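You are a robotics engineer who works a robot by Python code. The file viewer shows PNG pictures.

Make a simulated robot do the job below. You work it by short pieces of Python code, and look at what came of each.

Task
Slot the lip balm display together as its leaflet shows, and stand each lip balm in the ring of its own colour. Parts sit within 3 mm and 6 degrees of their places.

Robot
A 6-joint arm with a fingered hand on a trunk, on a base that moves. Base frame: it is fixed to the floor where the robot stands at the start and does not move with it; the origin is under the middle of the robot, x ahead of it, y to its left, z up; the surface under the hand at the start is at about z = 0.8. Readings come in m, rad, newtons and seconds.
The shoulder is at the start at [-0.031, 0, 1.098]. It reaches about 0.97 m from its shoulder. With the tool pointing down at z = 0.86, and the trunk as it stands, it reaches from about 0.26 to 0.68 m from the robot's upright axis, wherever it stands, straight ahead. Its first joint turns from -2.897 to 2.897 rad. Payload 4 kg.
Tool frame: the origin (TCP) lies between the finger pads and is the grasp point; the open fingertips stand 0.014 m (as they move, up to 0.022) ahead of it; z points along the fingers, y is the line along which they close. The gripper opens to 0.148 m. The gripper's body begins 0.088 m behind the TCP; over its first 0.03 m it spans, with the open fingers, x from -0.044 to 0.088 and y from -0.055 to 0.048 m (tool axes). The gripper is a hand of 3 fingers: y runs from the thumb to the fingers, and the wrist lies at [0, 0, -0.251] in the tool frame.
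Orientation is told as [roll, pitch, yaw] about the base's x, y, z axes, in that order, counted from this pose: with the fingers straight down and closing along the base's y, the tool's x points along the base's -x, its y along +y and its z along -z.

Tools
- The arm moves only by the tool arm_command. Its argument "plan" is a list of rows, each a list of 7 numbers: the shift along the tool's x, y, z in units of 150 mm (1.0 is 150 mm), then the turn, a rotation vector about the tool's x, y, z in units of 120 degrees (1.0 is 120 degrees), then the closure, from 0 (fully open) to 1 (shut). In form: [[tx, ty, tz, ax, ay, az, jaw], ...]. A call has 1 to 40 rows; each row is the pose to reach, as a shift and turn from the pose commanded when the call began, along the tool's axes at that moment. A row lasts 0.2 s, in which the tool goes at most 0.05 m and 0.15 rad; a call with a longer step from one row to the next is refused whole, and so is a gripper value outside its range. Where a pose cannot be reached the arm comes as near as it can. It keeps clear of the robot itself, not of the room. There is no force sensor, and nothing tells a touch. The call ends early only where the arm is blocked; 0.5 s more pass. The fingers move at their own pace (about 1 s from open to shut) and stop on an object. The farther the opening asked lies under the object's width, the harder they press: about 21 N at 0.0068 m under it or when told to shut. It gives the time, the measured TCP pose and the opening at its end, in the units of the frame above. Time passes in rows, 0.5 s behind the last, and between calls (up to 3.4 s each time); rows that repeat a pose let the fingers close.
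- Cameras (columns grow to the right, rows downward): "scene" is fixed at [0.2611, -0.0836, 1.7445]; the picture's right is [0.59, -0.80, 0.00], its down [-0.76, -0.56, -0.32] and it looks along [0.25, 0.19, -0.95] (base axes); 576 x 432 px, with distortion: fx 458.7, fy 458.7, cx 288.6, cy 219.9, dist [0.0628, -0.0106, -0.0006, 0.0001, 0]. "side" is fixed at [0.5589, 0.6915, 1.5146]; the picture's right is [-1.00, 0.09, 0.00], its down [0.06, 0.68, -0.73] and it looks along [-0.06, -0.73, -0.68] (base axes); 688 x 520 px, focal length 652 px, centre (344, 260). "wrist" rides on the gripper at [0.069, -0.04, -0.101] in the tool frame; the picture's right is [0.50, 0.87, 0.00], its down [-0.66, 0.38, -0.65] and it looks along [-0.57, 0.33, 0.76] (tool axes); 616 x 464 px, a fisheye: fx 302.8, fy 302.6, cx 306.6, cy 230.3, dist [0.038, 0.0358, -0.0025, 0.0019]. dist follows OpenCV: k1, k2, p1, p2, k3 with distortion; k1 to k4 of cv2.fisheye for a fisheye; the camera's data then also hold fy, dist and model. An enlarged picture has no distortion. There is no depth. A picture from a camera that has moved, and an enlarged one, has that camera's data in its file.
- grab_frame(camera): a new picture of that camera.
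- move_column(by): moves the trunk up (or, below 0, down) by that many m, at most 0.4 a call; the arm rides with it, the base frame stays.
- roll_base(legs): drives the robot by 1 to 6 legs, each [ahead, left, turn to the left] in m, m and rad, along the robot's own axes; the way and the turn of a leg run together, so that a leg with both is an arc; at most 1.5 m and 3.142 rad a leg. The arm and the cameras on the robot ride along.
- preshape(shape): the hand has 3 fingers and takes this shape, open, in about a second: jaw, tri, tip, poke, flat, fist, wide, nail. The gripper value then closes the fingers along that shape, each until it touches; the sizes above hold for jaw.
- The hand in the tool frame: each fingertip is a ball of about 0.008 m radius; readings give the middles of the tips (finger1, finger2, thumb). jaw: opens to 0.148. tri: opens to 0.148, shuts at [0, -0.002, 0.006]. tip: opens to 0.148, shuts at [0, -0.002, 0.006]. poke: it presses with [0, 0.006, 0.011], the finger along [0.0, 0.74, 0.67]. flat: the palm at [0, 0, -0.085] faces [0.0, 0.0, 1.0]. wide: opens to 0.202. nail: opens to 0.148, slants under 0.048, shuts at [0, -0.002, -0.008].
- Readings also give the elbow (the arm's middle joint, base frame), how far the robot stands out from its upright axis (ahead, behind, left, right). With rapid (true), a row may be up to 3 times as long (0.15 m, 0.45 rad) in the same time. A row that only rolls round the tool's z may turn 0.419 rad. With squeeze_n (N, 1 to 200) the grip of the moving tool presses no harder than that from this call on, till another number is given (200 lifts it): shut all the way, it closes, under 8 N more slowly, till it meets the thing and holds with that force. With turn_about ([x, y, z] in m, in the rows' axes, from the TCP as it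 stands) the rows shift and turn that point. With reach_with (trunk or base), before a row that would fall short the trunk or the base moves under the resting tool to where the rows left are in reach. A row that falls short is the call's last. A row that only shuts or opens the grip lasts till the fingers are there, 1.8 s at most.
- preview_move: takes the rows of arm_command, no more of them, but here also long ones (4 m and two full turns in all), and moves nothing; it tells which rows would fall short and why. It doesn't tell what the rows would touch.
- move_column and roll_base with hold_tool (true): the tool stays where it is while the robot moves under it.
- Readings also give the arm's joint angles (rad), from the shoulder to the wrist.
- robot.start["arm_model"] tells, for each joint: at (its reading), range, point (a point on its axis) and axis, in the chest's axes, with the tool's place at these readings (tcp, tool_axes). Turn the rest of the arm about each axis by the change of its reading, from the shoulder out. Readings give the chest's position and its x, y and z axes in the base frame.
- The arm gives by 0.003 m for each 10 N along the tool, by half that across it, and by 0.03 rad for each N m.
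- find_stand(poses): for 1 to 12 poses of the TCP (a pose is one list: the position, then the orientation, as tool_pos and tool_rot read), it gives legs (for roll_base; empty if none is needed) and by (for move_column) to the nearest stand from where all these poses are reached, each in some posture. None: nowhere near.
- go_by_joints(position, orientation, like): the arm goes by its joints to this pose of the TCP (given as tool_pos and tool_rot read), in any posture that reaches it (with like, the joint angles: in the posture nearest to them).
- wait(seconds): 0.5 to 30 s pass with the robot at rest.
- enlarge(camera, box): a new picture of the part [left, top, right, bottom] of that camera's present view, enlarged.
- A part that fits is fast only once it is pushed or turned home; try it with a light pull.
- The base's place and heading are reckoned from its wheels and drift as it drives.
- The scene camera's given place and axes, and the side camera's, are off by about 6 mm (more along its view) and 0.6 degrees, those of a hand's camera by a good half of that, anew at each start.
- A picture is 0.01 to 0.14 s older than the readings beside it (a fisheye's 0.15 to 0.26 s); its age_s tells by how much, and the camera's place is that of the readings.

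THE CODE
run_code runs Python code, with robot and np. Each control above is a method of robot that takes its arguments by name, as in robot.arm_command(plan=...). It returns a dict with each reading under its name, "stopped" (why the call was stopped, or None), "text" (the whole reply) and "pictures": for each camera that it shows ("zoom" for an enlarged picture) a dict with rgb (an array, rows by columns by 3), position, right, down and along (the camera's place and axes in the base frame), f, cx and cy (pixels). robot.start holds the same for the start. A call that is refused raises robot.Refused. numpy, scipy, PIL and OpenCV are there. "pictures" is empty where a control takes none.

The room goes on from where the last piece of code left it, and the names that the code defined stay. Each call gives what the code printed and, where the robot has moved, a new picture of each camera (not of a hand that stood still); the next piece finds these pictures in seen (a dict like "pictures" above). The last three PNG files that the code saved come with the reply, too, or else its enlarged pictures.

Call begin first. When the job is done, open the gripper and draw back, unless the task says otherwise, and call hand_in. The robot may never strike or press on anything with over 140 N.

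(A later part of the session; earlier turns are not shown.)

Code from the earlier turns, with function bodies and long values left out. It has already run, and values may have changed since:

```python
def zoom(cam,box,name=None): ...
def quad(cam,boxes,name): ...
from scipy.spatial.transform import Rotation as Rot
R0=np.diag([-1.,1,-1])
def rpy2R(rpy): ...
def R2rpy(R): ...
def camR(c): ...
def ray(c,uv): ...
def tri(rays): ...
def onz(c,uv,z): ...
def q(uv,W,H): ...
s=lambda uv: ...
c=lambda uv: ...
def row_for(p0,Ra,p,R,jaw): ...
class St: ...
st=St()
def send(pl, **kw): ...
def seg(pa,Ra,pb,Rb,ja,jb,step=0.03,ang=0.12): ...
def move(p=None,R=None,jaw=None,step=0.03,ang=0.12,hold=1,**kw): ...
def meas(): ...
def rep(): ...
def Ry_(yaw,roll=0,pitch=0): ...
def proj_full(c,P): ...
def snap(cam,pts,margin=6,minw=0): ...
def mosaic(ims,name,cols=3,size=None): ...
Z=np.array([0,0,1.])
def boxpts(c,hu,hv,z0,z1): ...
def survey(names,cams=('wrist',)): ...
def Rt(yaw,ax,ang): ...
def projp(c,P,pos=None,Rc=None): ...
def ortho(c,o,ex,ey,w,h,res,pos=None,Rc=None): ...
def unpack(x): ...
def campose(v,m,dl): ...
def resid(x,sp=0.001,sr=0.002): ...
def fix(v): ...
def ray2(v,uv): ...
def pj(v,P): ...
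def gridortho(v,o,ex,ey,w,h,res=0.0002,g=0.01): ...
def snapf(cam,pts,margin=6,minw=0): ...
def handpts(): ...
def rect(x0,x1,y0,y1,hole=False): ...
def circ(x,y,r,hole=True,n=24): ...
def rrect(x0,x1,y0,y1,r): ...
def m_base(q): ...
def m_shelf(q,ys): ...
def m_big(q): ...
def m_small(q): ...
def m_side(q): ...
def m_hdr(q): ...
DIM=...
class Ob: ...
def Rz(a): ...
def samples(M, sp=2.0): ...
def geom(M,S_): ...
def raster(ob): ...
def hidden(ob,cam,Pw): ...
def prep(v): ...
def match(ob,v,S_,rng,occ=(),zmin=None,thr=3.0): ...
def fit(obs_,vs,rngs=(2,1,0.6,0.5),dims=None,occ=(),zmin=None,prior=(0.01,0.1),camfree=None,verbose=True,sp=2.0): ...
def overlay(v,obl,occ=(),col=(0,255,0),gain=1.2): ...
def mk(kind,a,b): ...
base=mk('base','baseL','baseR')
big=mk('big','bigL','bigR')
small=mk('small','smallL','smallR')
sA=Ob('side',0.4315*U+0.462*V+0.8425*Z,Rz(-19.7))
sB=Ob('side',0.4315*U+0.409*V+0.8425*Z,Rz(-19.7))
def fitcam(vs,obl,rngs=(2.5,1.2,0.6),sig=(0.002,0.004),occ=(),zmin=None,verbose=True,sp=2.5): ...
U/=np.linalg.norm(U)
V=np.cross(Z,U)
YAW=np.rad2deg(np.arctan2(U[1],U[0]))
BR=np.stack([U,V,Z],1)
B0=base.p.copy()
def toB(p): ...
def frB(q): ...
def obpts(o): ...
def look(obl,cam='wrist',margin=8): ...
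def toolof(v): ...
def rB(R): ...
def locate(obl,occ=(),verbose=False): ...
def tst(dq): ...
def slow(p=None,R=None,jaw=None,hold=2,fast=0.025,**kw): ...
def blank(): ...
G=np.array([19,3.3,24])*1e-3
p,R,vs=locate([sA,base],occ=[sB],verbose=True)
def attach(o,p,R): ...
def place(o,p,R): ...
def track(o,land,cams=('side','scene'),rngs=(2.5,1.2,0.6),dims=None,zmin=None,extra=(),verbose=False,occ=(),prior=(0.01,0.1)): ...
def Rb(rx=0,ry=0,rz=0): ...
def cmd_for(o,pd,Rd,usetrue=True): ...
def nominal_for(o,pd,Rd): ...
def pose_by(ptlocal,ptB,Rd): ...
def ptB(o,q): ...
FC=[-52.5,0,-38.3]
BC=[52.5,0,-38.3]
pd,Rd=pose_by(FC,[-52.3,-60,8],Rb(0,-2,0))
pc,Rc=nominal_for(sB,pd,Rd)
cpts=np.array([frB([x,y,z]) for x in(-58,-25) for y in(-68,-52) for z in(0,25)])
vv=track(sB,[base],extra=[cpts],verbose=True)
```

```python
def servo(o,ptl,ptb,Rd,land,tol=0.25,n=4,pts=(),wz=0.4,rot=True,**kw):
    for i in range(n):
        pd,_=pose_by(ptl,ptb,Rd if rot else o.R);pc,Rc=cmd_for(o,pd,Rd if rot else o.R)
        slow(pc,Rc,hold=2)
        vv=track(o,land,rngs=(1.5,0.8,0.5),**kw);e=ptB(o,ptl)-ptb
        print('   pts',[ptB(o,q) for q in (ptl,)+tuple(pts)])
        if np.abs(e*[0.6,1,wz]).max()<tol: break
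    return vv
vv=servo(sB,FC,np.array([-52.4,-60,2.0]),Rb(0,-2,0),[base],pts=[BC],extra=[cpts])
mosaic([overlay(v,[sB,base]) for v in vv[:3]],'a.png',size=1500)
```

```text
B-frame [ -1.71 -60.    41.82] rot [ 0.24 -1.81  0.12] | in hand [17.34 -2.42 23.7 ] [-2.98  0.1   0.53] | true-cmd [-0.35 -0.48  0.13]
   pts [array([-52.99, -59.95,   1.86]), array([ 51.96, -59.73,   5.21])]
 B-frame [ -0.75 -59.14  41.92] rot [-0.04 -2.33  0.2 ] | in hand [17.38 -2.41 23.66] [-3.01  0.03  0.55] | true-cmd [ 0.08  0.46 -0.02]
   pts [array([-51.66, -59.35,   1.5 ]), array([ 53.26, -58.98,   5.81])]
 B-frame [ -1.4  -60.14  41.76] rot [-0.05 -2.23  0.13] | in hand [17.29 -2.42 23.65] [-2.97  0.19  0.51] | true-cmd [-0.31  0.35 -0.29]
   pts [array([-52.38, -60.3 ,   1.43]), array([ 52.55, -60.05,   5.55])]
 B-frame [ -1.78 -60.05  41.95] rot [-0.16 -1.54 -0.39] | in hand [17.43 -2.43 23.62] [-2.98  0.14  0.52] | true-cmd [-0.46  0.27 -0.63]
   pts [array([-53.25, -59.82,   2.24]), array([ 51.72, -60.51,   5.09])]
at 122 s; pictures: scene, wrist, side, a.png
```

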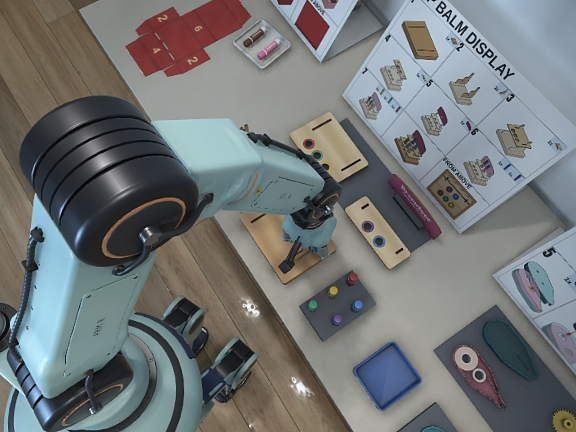

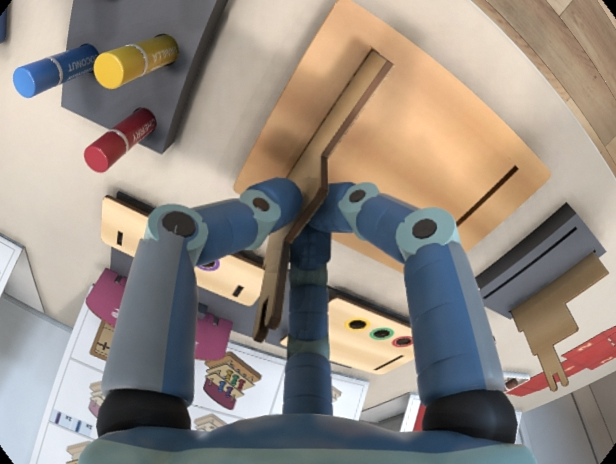

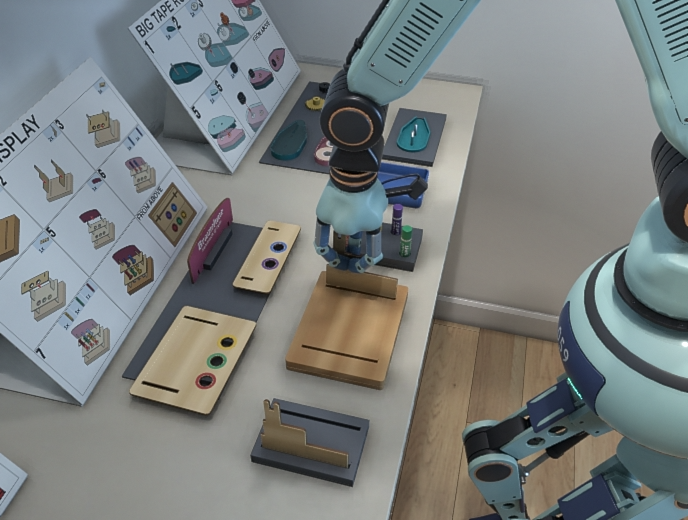

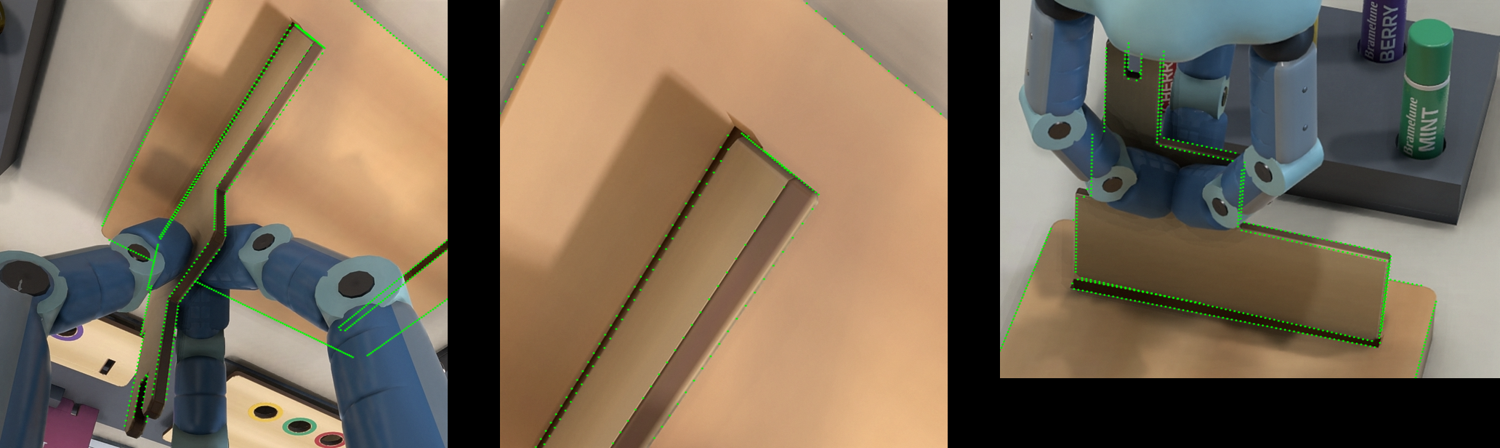

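```python
def nudge(dq,rot=(0,0,0),about=None,step=0.001,hold=2,**kw):
    dR=BR@Rot.from_euler('xyz',np.deg2rad(rot)).as_matrix()@BR.T
    c_=st.p if about is None else about
    return move(c_+dR@(st.p-c_)+BR@np.array(dq,float)*1e-3,dR@st.R,step=step,ang=0.01,hold=hold,**kw)
nudge([0.7,-0.1,-4])
vv=track(sB,[base],extra=[cpts],rngs=(2,1,0.5),zmin=B0[2]+0.0005);print(ptB(sB,FC),ptB(sB,BC),st.r['fingertips'])
mosaic([overlay(v,[sB,base]) for v in vv[:3]],'a.png',size=1500)
```

```text
B-frame [ -0.22 -61.23  39.54] rot [ 0.35 -1.17 -0.51] | in hand [17.42 -2.24 23.01] [-3.44  0.46  0.67] | true-cmd [ 0.43 -1.05  0.35]
[-51.94 -60.53   0.17] [ 53.06 -61.47   2.34] [[0.0062, 0.0037, 0.0019], [-0.0061, 0.004, 0.003], [-0.0008, -0.0109, 0.0044]]
at 124 s; pictures: scene, wrist, side, a.png
```

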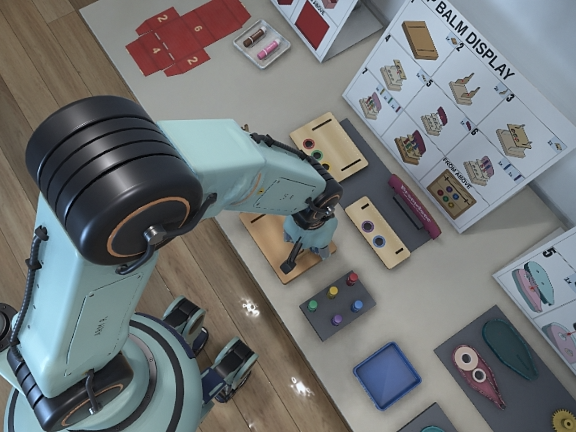

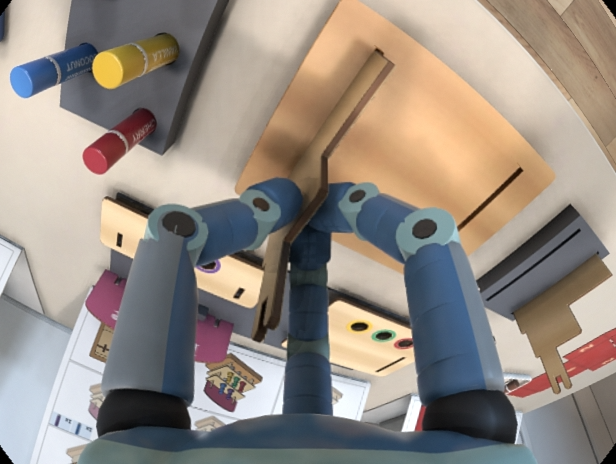

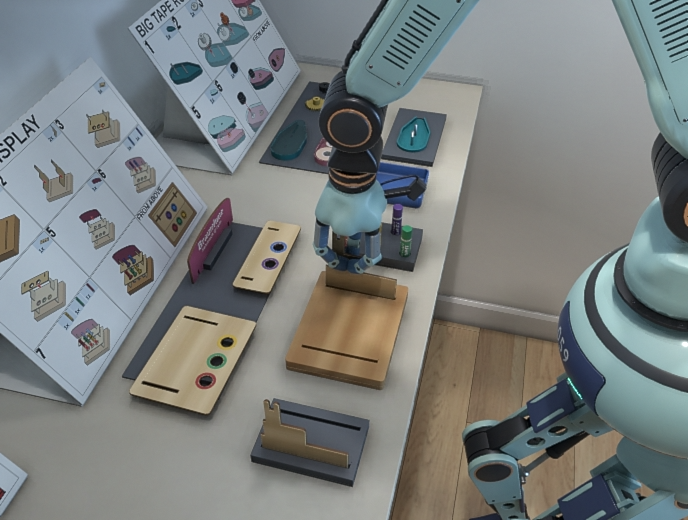

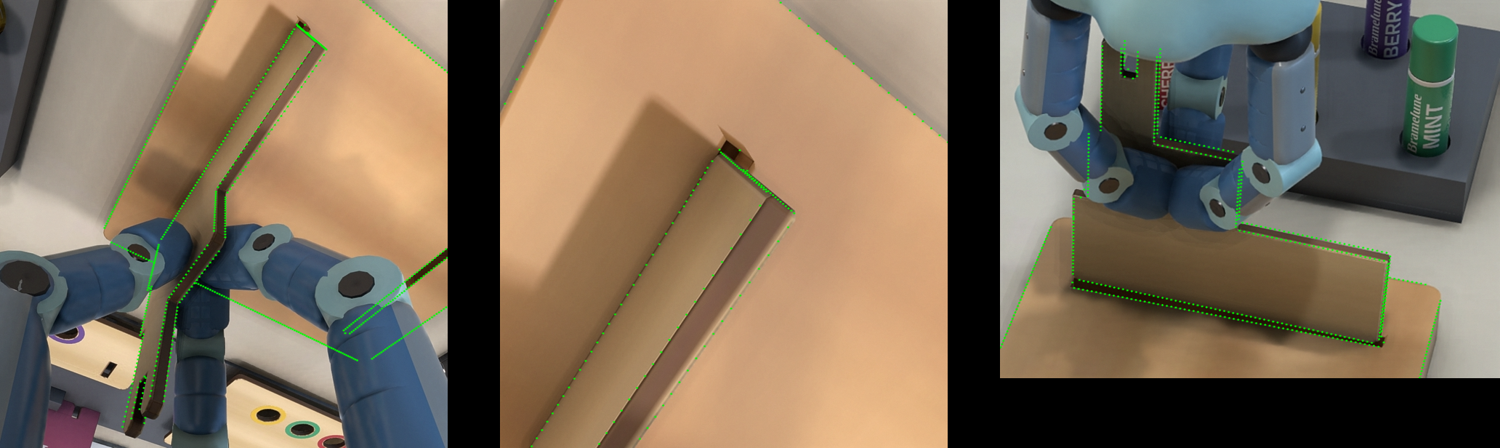

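```python
def chk(o,pts,land,show=True,**kw):
    vv=track(o,land,rngs=(2,1,0.5),**kw);print('   pts',[ptB(o,q) for q in pts]);
    if show: mosaic([overlay(v,[o]+list(land)) for v in vv[:3]],'a.png',size=1500)
    return vv
nudge([-0.2,1.2,0.3],step=0.0005)
chk(sB,[FC,BC],[base],extra=[cpts],zmin=B0[2]+0.0005);
```

```text
B-frame [ -0.94 -60.94  39.44] rot [ 0.33 -1.46 -0.3 ] | in hand [17.35 -2.32 23.15] [-3.38  0.15  0.47] | true-cmd [-0.16 -1.89  0.08]
   pts [array([-52.47, -60.45,  -0.2 ]), array([ 52.53, -60.99,   2.5 ])]
at 125 s; pictures: scene, wrist, side, a.png
```

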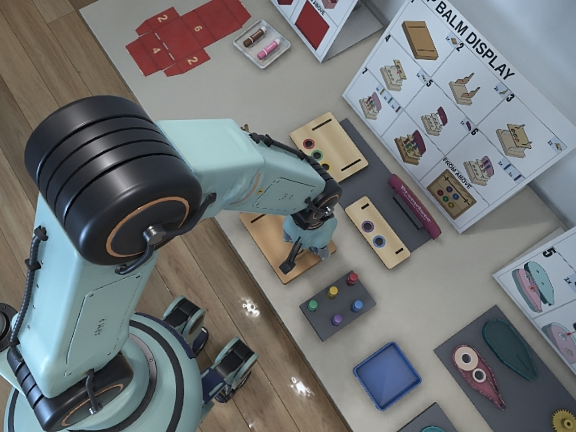

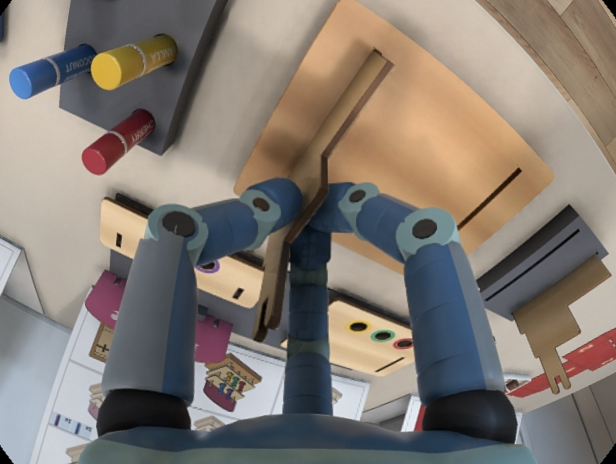

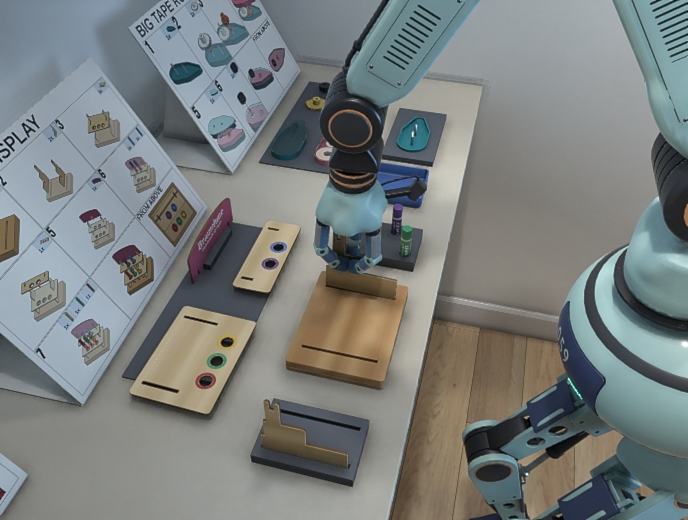

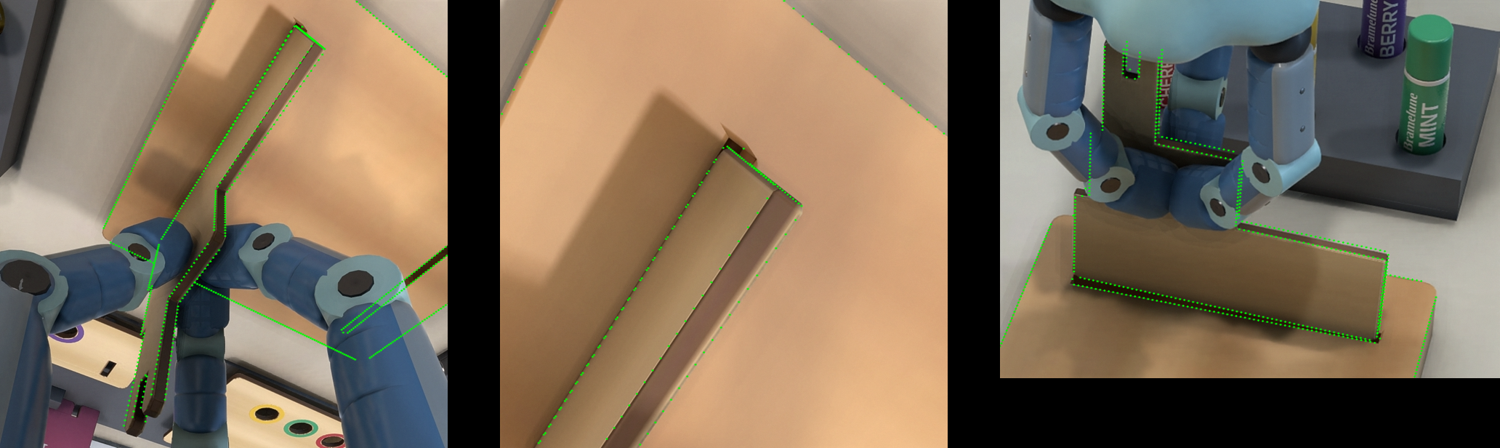

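```python
def refit_base(land,occ=(),extra_obs=()):
    vs=look(land);vb=look([base]);fitcam(vs+vb,land,occ=list(occ)+[base],verbose=False)
    fo=look([base],'side')+look([base],'scene')
    old=base.p.copy()
    fit(base,vb+fo,rngs=(2.5,1,0.5),occ=occ,verbose=False,sp=3)
    print(' base now',np.round(toB(base.p),2),rB(base.R@BR.T));return vb+fo
vv=refit_base([sA,big,small],[sB])
mosaic([overlay(v,[base],[sB]) for v in vv],'a.png',size=1500)
```

```text
base now [-0.02  0.12  0.15] [-0.18 -0.08  0.01]
at 125 s; pictures: a.png
```

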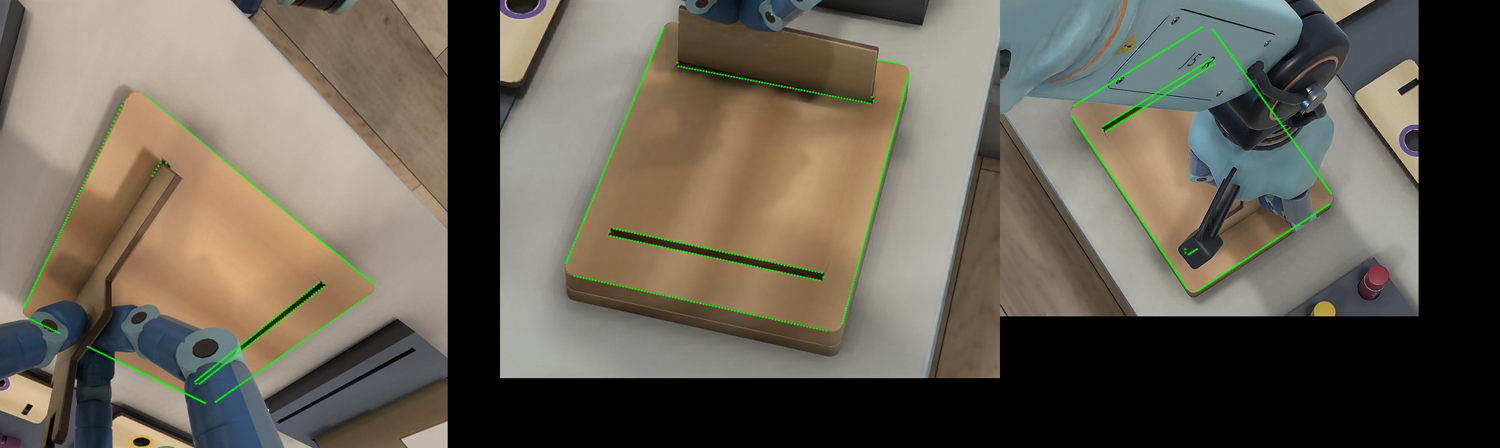

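```python
base.p=B0.copy();base.R=BR.copy()
nudge([0,1.0,0],step=0.0005)
chk(sB,[FC,BC],[base],extra=[cpts],zmin=B0[2]+0.0005);rep()
```

```text
B-frame [ -1.69 -59.16  38.33] rot [-0.62 -1.68  0.01] | in hand [17.33 -2.57 24.  ] [-2.67 -0.16  0.18] | true-cmd [-0.92 -0.7  -0.23]
   pts [array([-53.08, -59.61,  -1.51]), array([ 51.91, -59.54,   1.6 ])]
t 125.5 cmd [0.4881 0.0261 0.8816] [ -3.0673  -1.686  -19.4995] err mm [-1.5  0.2 -0.9] deg [-0.18  0.09  0.13] gap 0.0119 chestz 1.1023
at 126 s; pictures: scene, wrist, side, a.png
```

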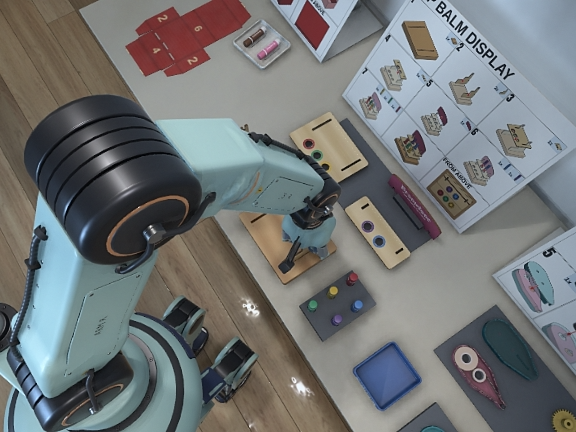

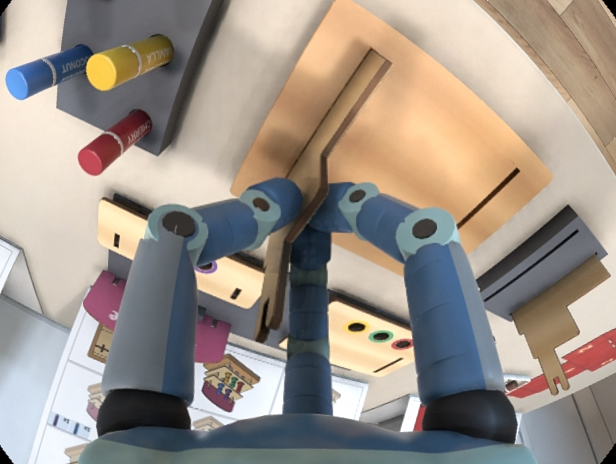

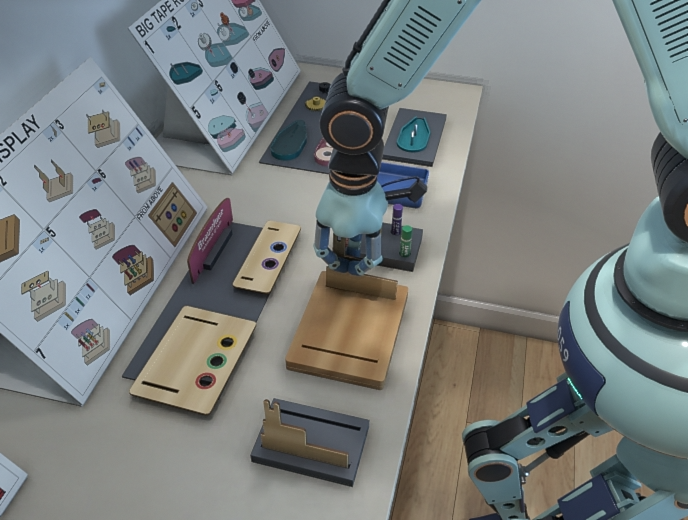

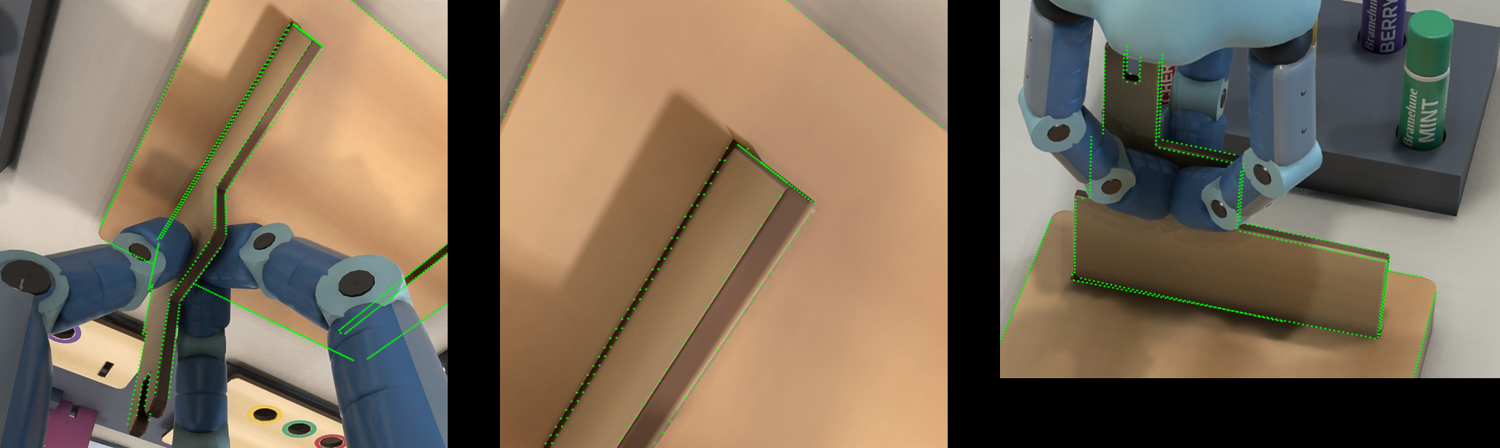

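```python
nudge([0.3,-0.8,-1.5],rot=(0,1.6,0),about=sB.p+sB.R@(np.array(FC)*1e-3),step=0.0007)
chk(sB,[FC,BC],[base],extra=[cpts],zmin=B0[2]+0.0005);rep()
```

```text
B-frame [  0.75 -59.3   36.1 ] rot [-0.15  0.01  0.28] | in hand [17.15 -2.66 23.17] [-2.64  0.1  -0.15] | true-cmd [-0.12 -0.22 -0.23]
   pts [array([-51.79, -59.67,  -2.21]), array([ 53.25, -59.14,  -2.19])]
t 127.2 cmd [0.4897 0.0247 0.8781] [ -3.0627  -0.086  -19.4996] err mm [ 0.3 -0.1  0.2] deg [ 0.2  -0.04  0.08] gap 0.0119 chestz 1.1023
at 127 s; pictures: scene, wrist, side, a.png
```

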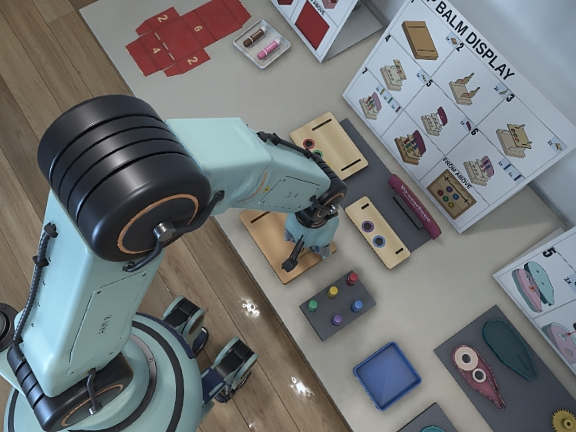

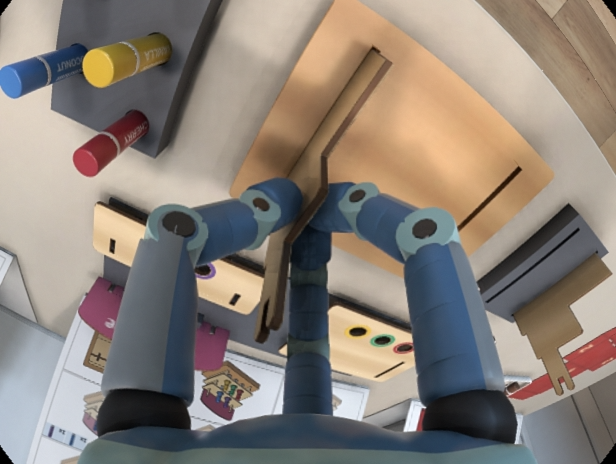

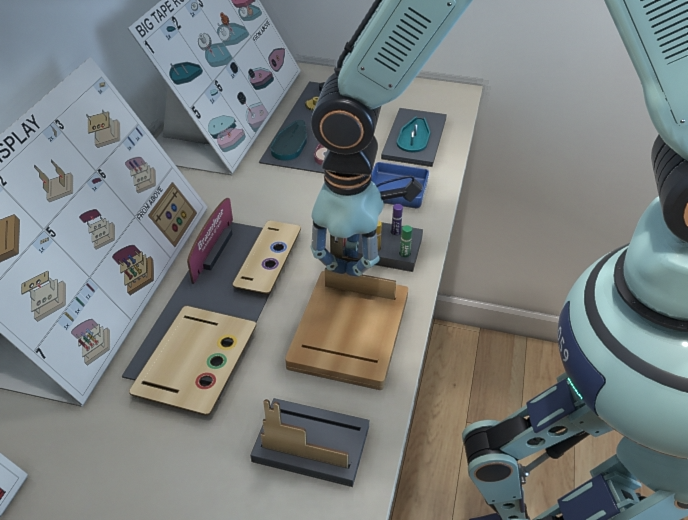

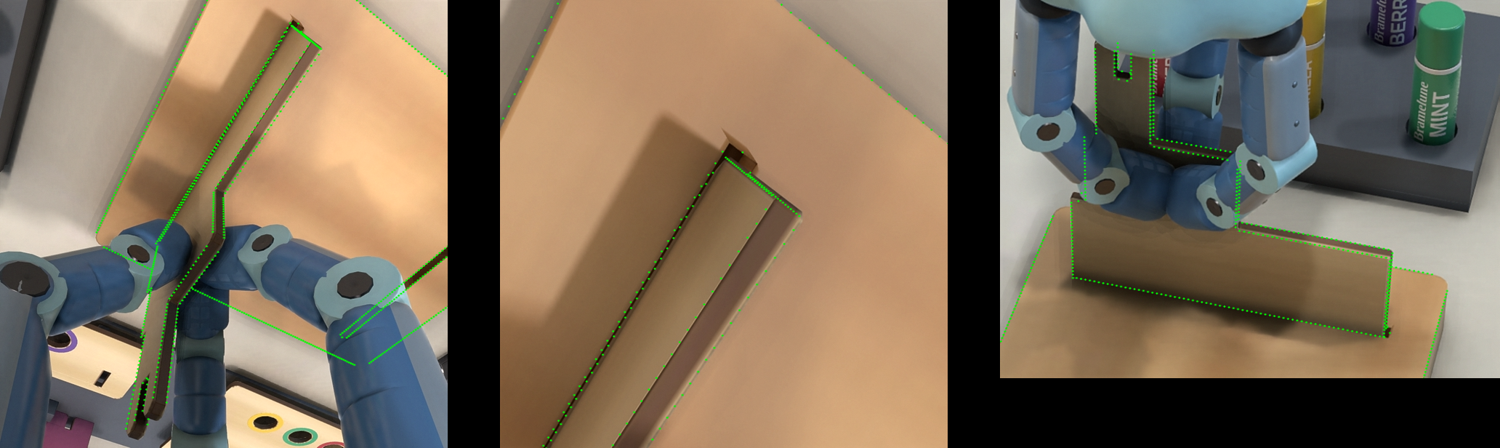

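```python
nudge([-0.6,-0.6,-5],rot=(0,0,-0.2),step=0.001)
chk(sB,[FC,BC],[base],extra=[cpts],zmin=B0[2]+0.0005)
nudge([0,0,-4],step=0.001)
chk(sB,[FC,BC],[base],extra=[cpts],zmin=B0[2]+0.0005);rep()
```

```text
B-frame [  1.24 -60.11  31.31] rot [ 0.35 -0.56  0.09] | in hand [15.65 -2.34 23.29] [-3.07 -0.45 -0.23] | true-cmd [-0.52 -0.86  0.12]
   pts [array([-50.92, -59.97,  -7.52]), array([ 54.12, -59.78,  -6.46])]
 B-frame [  0.18 -59.52  27.69] rot [ 0.02 -0.74  0.3 ] | in hand [15.82 -2.46 23.49] [-2.81 -0.62 -0.42] | true-cmd [-1.41 -0.11  0.69]
   pts [array([-51.86, -59.79, -11.31]), array([ 53.18, -59.21,  -9.91])]
t 130.2 cmd [0.489  0.0243 0.8691] [ -3.0627  -0.086  -19.6996] err mm [-0.2 -0.3  0.8] deg [ 0.18 -0.09  0.39] gap 0.0119 chestz 1.1023
at 130 s; pictures: scene, wrist, side, a.png
```

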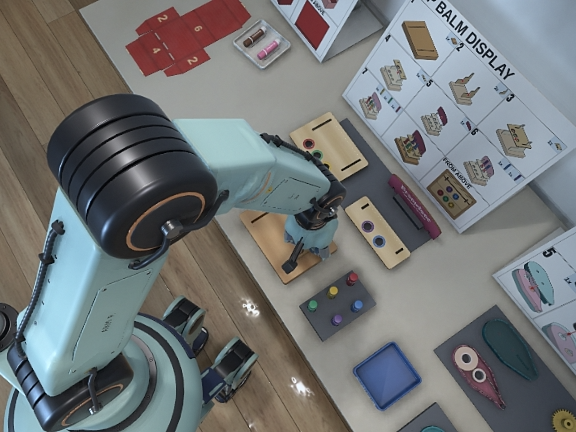

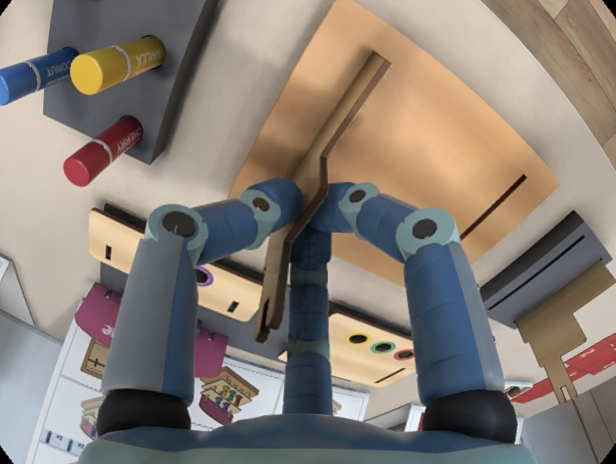

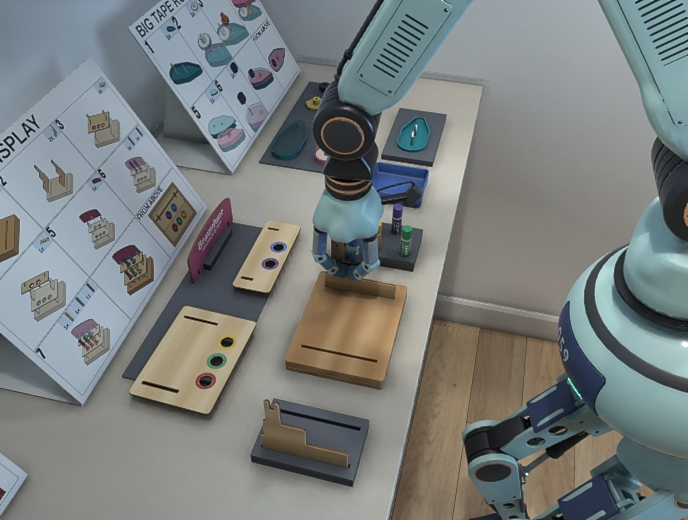

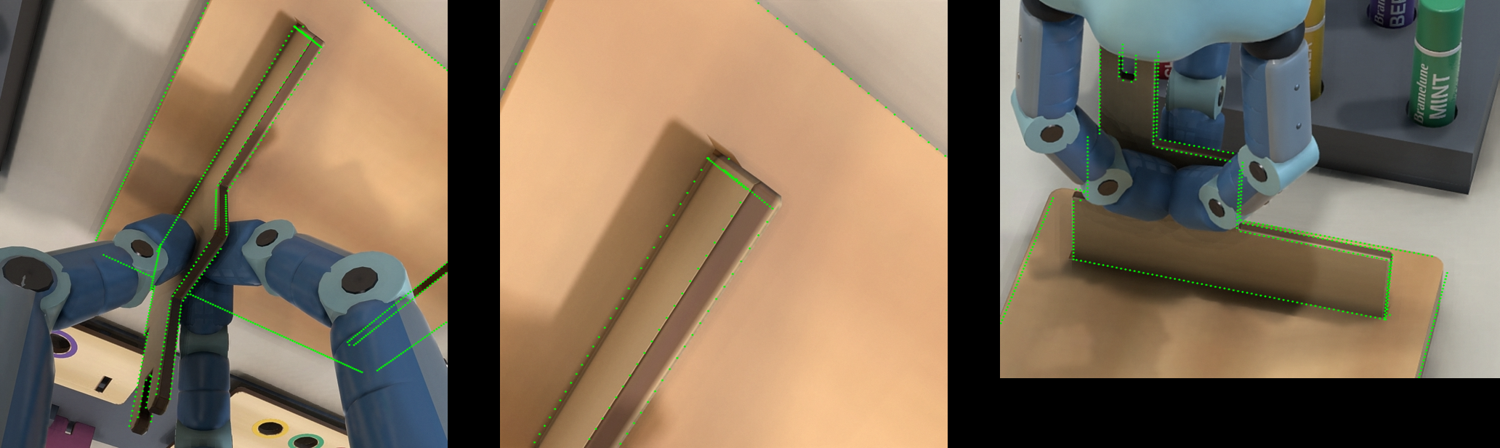

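```python
PLAN=(np.array([0.01,0.01,1e-5]),np.array([1e-4,1e-4,0.1]))
def upd_base(occ=(),quiet=False):
    global U,V,BR,B0,YAW
    fo=look([base],'side')+look([base],'scene');old=base.p.copy();oy=YAW
    fit(base,fo,rngs=(3,1.2,0.6),occ=occ,verbose=False,sp=3,prior=PLAN)
    mv=np.round((base.p-old)@BR*1e3,2)
    U=base.R[:,0].copy();U[2]=0;U/=np.linalg.norm(U);V=np.cross(Z,U);YAW=np.rad2deg(np.arctan2(U[1],U[0]));BR=np.stack([U,V,Z],1);base.R=BR.copy();base.p[2]=0.81877;B0=base.p.copy()
    if not quiet or np.abs(mv).max()>0.15: print(' base moved',mv,'yaw %.2f'%(YAW-oy),'total',np.round((base.p-BASE0)*1e3,1))
    return fo
BASE0=B0.copy()
fo=upd_base([sB]);
chk(sB,[FC,BC],[base],extra=[cpts],zmin=B0[2]+0.0005)
nudge([-0.5,0,-2.5],step=0.001)
fo=upd_base([sB]);
chk(sB,[FC,BC],[base],extra=[cpts],zmin=B0[2]+0.0005);rep()
```

```text
base moved [ 1.03 -0.06  0.  ] yaw 0.38 total [ 1.  -0.4 -0. ]
 B-frame [ -1.25 -59.63  27.45] rot [ 0.26 -0.63  0.02] | in hand [17.24 -2.57 23.7 ] [-3.02 -0.51 -0.15] | true-cmd [-0.02 -0.06  0.65]
   pts [array([-53.37, -59.47, -11.45]), array([ 51.68, -59.42, -10.25])]
 base moved [-0.49 -0.08  0.  ] yaw -0.17 total [ 0.5 -0.3 -0. ]
 B-frame [ -0.65 -60.01  26.83] rot [ 0.52 -0.06 -0.2 ] | in hand [17.35 -2.31 22.95] [-3.29  0.12  0.2 ] | true-cmd [ 0.5  -0.8   1.82]
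   pts [array([-53.15, -59.47, -11.55]), array([ 51.91, -59.82, -11.39])]
t 131.3 cmd [0.4885 0.0245 0.8666] [ -3.0627  -0.086  -19.6996] err mm [ 1.2 -1.3  1.2] deg [ 0.18 -0.09  0.39] gap 0.0119 chestz 1.1023
at 131 s; pictures: scene, wrist, side, a.png
```

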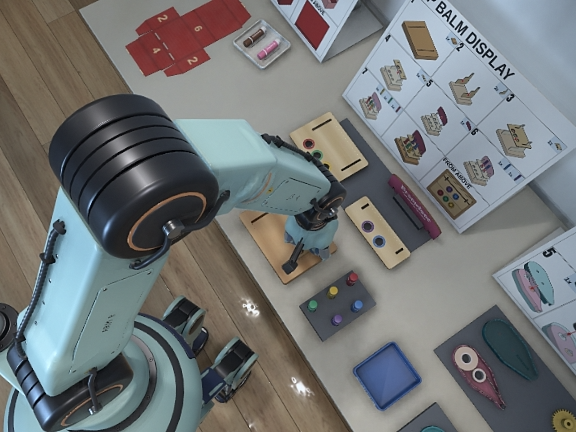

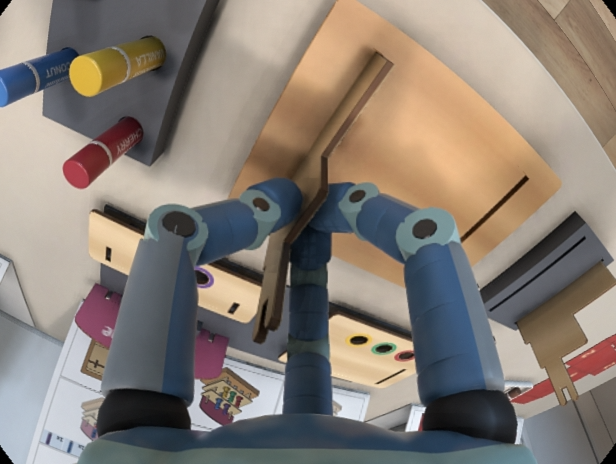

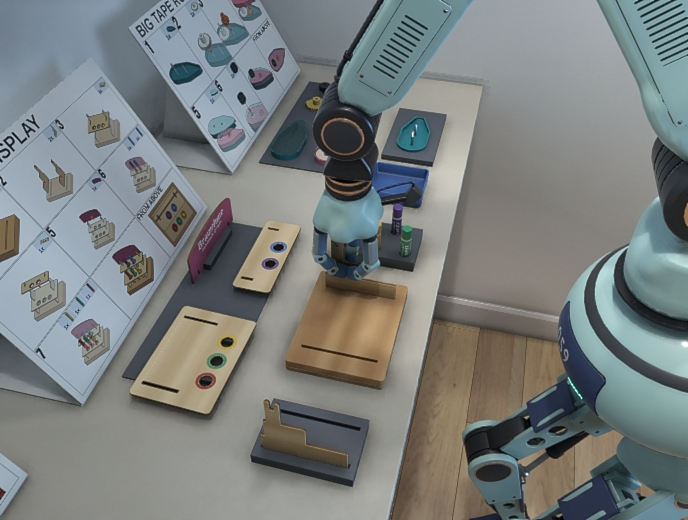

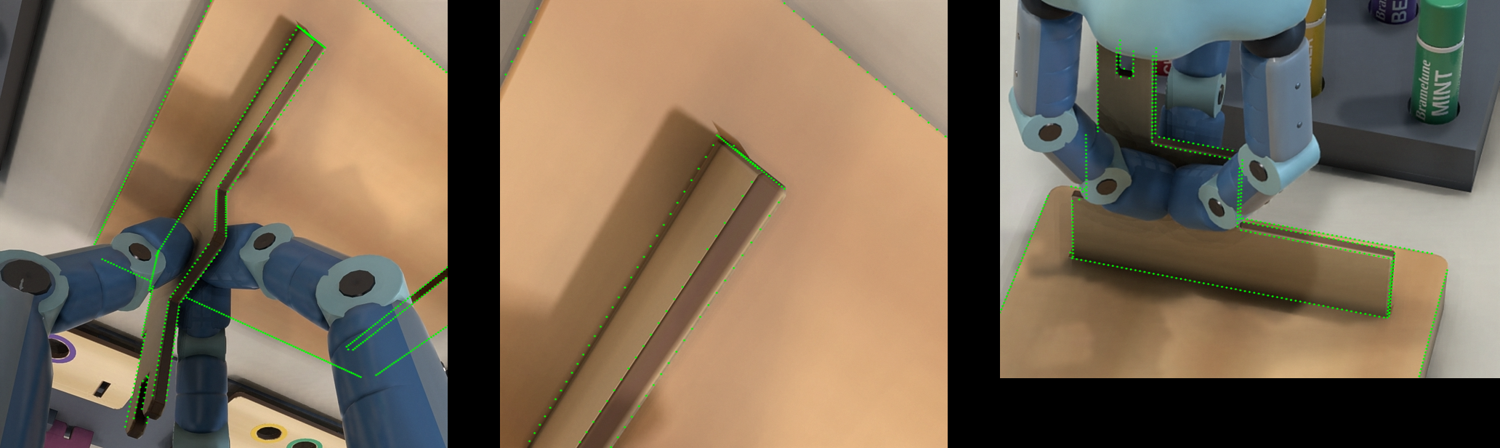

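```python
nudge([0,0,-2],step=0.001)
fo=upd_base([sB]);chk(sB,[FC,BC],[base],zmin=B0[2]+0.0005,show=False)
nudge([0,0.4,3],step=0.001)
fo=upd_base([sB]);chk(sB,[FC,BC],[base],zmin=B0[2]+0.0005,show=False)
send([(st.p,st.R,j) for j in (0.92,0.88,0.84,0.8,0.7,0.65,0.65)])
fo=upd_base([sB]);chk(sB,[FC,BC],[base],zmin=B0[2]+0.0005,show=False)
move(st.p+[0,0,0.09],step=0.012,hold=2)
def free(o,land,cams=('side','scene'),zmin=None,occ=(),rngs=(2.5,1.2,0.6),prior=(0.01,0.1)):
    ol=o if isinstance(o,list) else [o]
    vs=look(land);vo=look(ol);fitcam(vs+vo,land,occ=ol+list(occ),verbose=False)
    fo=[]
    for cam in cams: fo+=look(ol,cam)
    fit(ol,vo+fo,zmin=zmin,occ=list(land)+list(occ),verbose=False,rngs=rngs,prior=prior)
    for x in ol: print(' ',x.kind,'B-frame',np.round(toB(x.p),2),'rot',rB(x.R@BR.T))
    return vo+fo
fo=upd_base([sB]);vv=free(sB,[base],zmin=B0[2]+0.0005)
mosaic([overlay(v,[sB,base]) for v in vv],'a.png',size=1500)
```

```text
base moved [0.02 0.02 0.  ] yaw 0.01 total [ 0.5 -0.3 -0. ]
 B-frame [ -0.67 -59.91  26.8 ] rot [ 0.41 -0.08 -0.2 ] | in hand [17.38 -2.33 22.52] [-3.22  0.15  0.2 ] | true-cmd [ 0.53 -0.67  3.38]
   pts [array([-53.16, -59.44, -11.59]), array([ 51.89, -59.8 , -11.4 ])]
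 base moved [-0.1   0.02  0.  ] yaw -0.01 total [ 0.4 -0.3 -0. ]
 B-frame [ -0.79 -59.62  26.84] rot [ 0.05 -0.06 -0.16] | in hand [17.27 -2.45 22.82] [-2.85  0.17  0.19] | true-cmd [ 0.17 -0.64  0.71]
   pts [array([-53.3 , -59.44, -11.53]), array([ 51.75, -59.71, -11.38])]
 base moved [-0.02 -0.06  0.  ] yaw -0.04 total [ 0.4 -0.3 -0. ]
 B-frame [ -0.75 -59.9   26.8 ] rot [ 0.05  0.09 -0.26] | in hand [17.23 -2.79 22.04] [-2.91  0.18  0.29] | true-cmd [ 0.18 -0.66 -0.18]
   pts [array([-53.35, -59.62, -11.45]), array([ 51.7 , -60.09, -11.56])]
 base moved [-0.01  0.02 -0.  ] yaw 0.01 total [ 0.4 -0.3 -0. ]
  side B-frame [ -0.65 -60.87  26.92] rot [-0.05  0.19 -0.39]
at 139 s; pictures: scene, wrist, side, a.png
```

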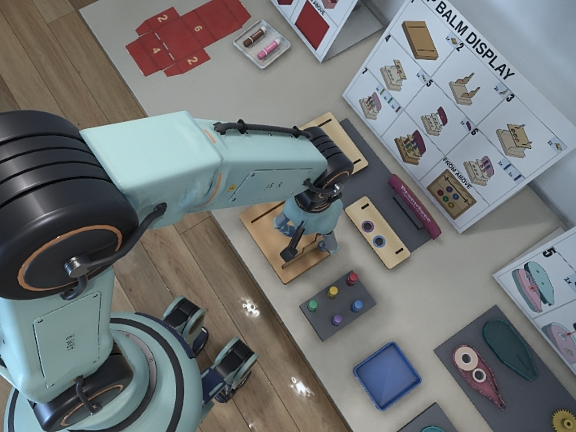

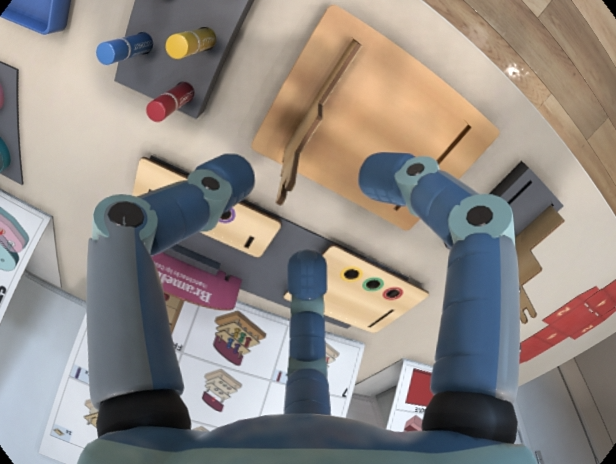

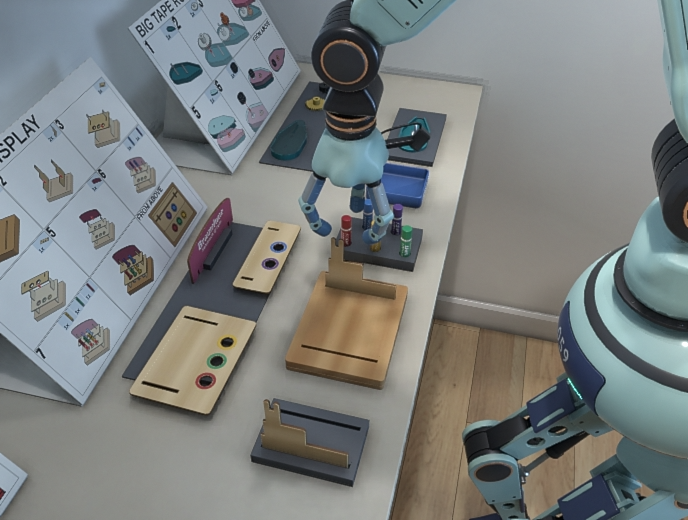

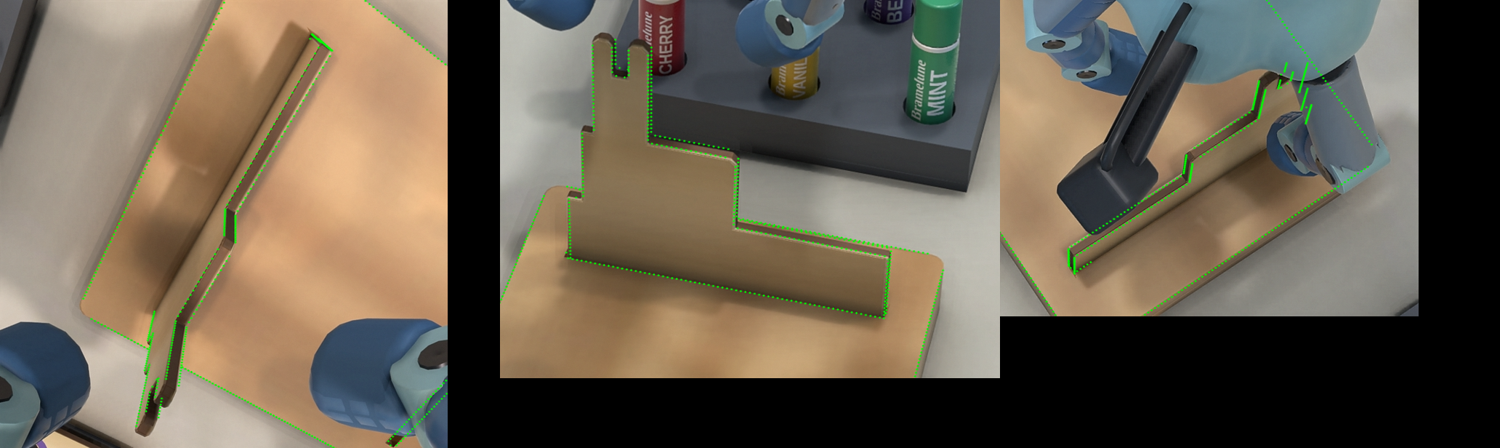

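```python
gA=sA.p+sA.R@G;RA=Ry_(-19.64)
move(st.p+[0,0,0.01],hold=0)
slow([gA[0],gA[1],0.96],RA,jaw=0.65);slow(gA+[0,0,0.012])
p,R,vs=locate([sA,base],verbose=True);e=p-st.p;print('true-cmd',e@BR*1e3)
slow(gA)
move(jaw=0.8,hold=1)
send([(st.p,st.R,j) for j in (0.84,0.87,0.9,0.95,1.0,1.0,1.0)],squeeze_n=14);rep();print(st.r['fingertips'])
p,R,vs=locate([base,big],occ=[sA]);attach(sA,p,R);sA.h0=R0.copy()
track(sA,[base,big],zmin=0.8195)
move(st.p+[0,0,0.018],step=0.003,hold=0);slow(st.p+[0,0,0.025])
vv=track(sA,[base,big],rngs=(3,1.5,0.8,0.6),verbose=True)
pd,Rd=pose_by(FC,[-52.3,60,8],Rb(0,-2,0))
pc,Rc=nominal_for(sA,pd,Rd)
move([pc[0],pc[1],st.p[2]],Rc,hold=0,step=0.015);slow(pc);rep()
cpts=np.array([frB([x,y,z]) for x in(-58,-25) for y in(52,68) for z in(0,25)])
upd_base([sA,sB])
vv=track(sA,[base],verbose=True,extra=[cpts],occ=[sB]);print(ptB(sA,FC),ptB(sA,BC))
mosaic([overlay(v,[sA,base]) for v in vv[:3]],'a.png',size=1500)
```

```text
cam wrist n 335 med 0.055 inl 0.92 dp [ 0.15 -0.56  0.16] dr [-0.09  0.21 -0.16]
true-cmd [ 0.0159 -0.6926 -1.2613]
t 150.7 cmd [0.5831 0.2829 0.8653] [  0.     0.   -19.64] err mm [-1.   0.5  0.3] deg [-0.4  -0.1   0.22] gap 0.0126 chestz 1.1023
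[[0.0064, 0.0038, 0.0026], [-0.0061, 0.0037, 0.0017], [0.0002, -0.0115, 0.0044]]
 B-frame [ -0.07 216.42  23.44] rot [ 1.01 -0.13 -0.13] | in hand [18.56 -2.65 23.34] [-1.45 -0.08  0.02] | true-cmd [-0.8  -0.15  0.25]
 cam wrist n 450 med 0.062 inl 1.00 dp [-0.34 -0.22 -0.43] dr [-0.02  0.02 -0.13]
fit n 462 of 784 med mm 0.080 inl 0.88
   side p=[565.1  287.12 884.91] rpy=[  2.42  -0.5  -19.46]
 B-frame [  0.91 217.37  66.14] rot [ 2.42 -0.5   0.03] | in hand [18.21 -2.54 23.35] [-2.79 -0.42 -0.12] | true-cmd [-0.18  0.66 -0.02]
t 158.5 cmd [0.5284 0.137  0.8906] [ -2.7871  -1.5874 -19.6112] err mm [-0.2 -1.1  0. ] deg [-0.    0.23 -0.16] gap 0.0125 chestz 1.1023
 base moved [-0.01  0.    0.  ] yaw -0.01 total [ 0.4 -0.3 -0. ]
 cam wrist n 370 med 0.041 inl 0.94 dp [ 0.66  0.16 -0.19] dr [-0.06  0.   -0.02]
fit n 771 of 1088 med mm 0.104 inl 0.79
   side p=[510.64 139.62 867.  ] rpy=[  0.03  -1.74 -19.75]
 B-frame [-1.25 60.15 48.23] rot [ 0.03 -1.74 -0.27] | in hand [18.68 -2.6  23.29] [-2.99 -0.32 -0.03] | true-cmd [0.47 0.21 0.01]
[-52.56  60.4    8.35] [52.39 59.92 11.53]
at 159 s; pictures: scene, wrist, side, a.png
```

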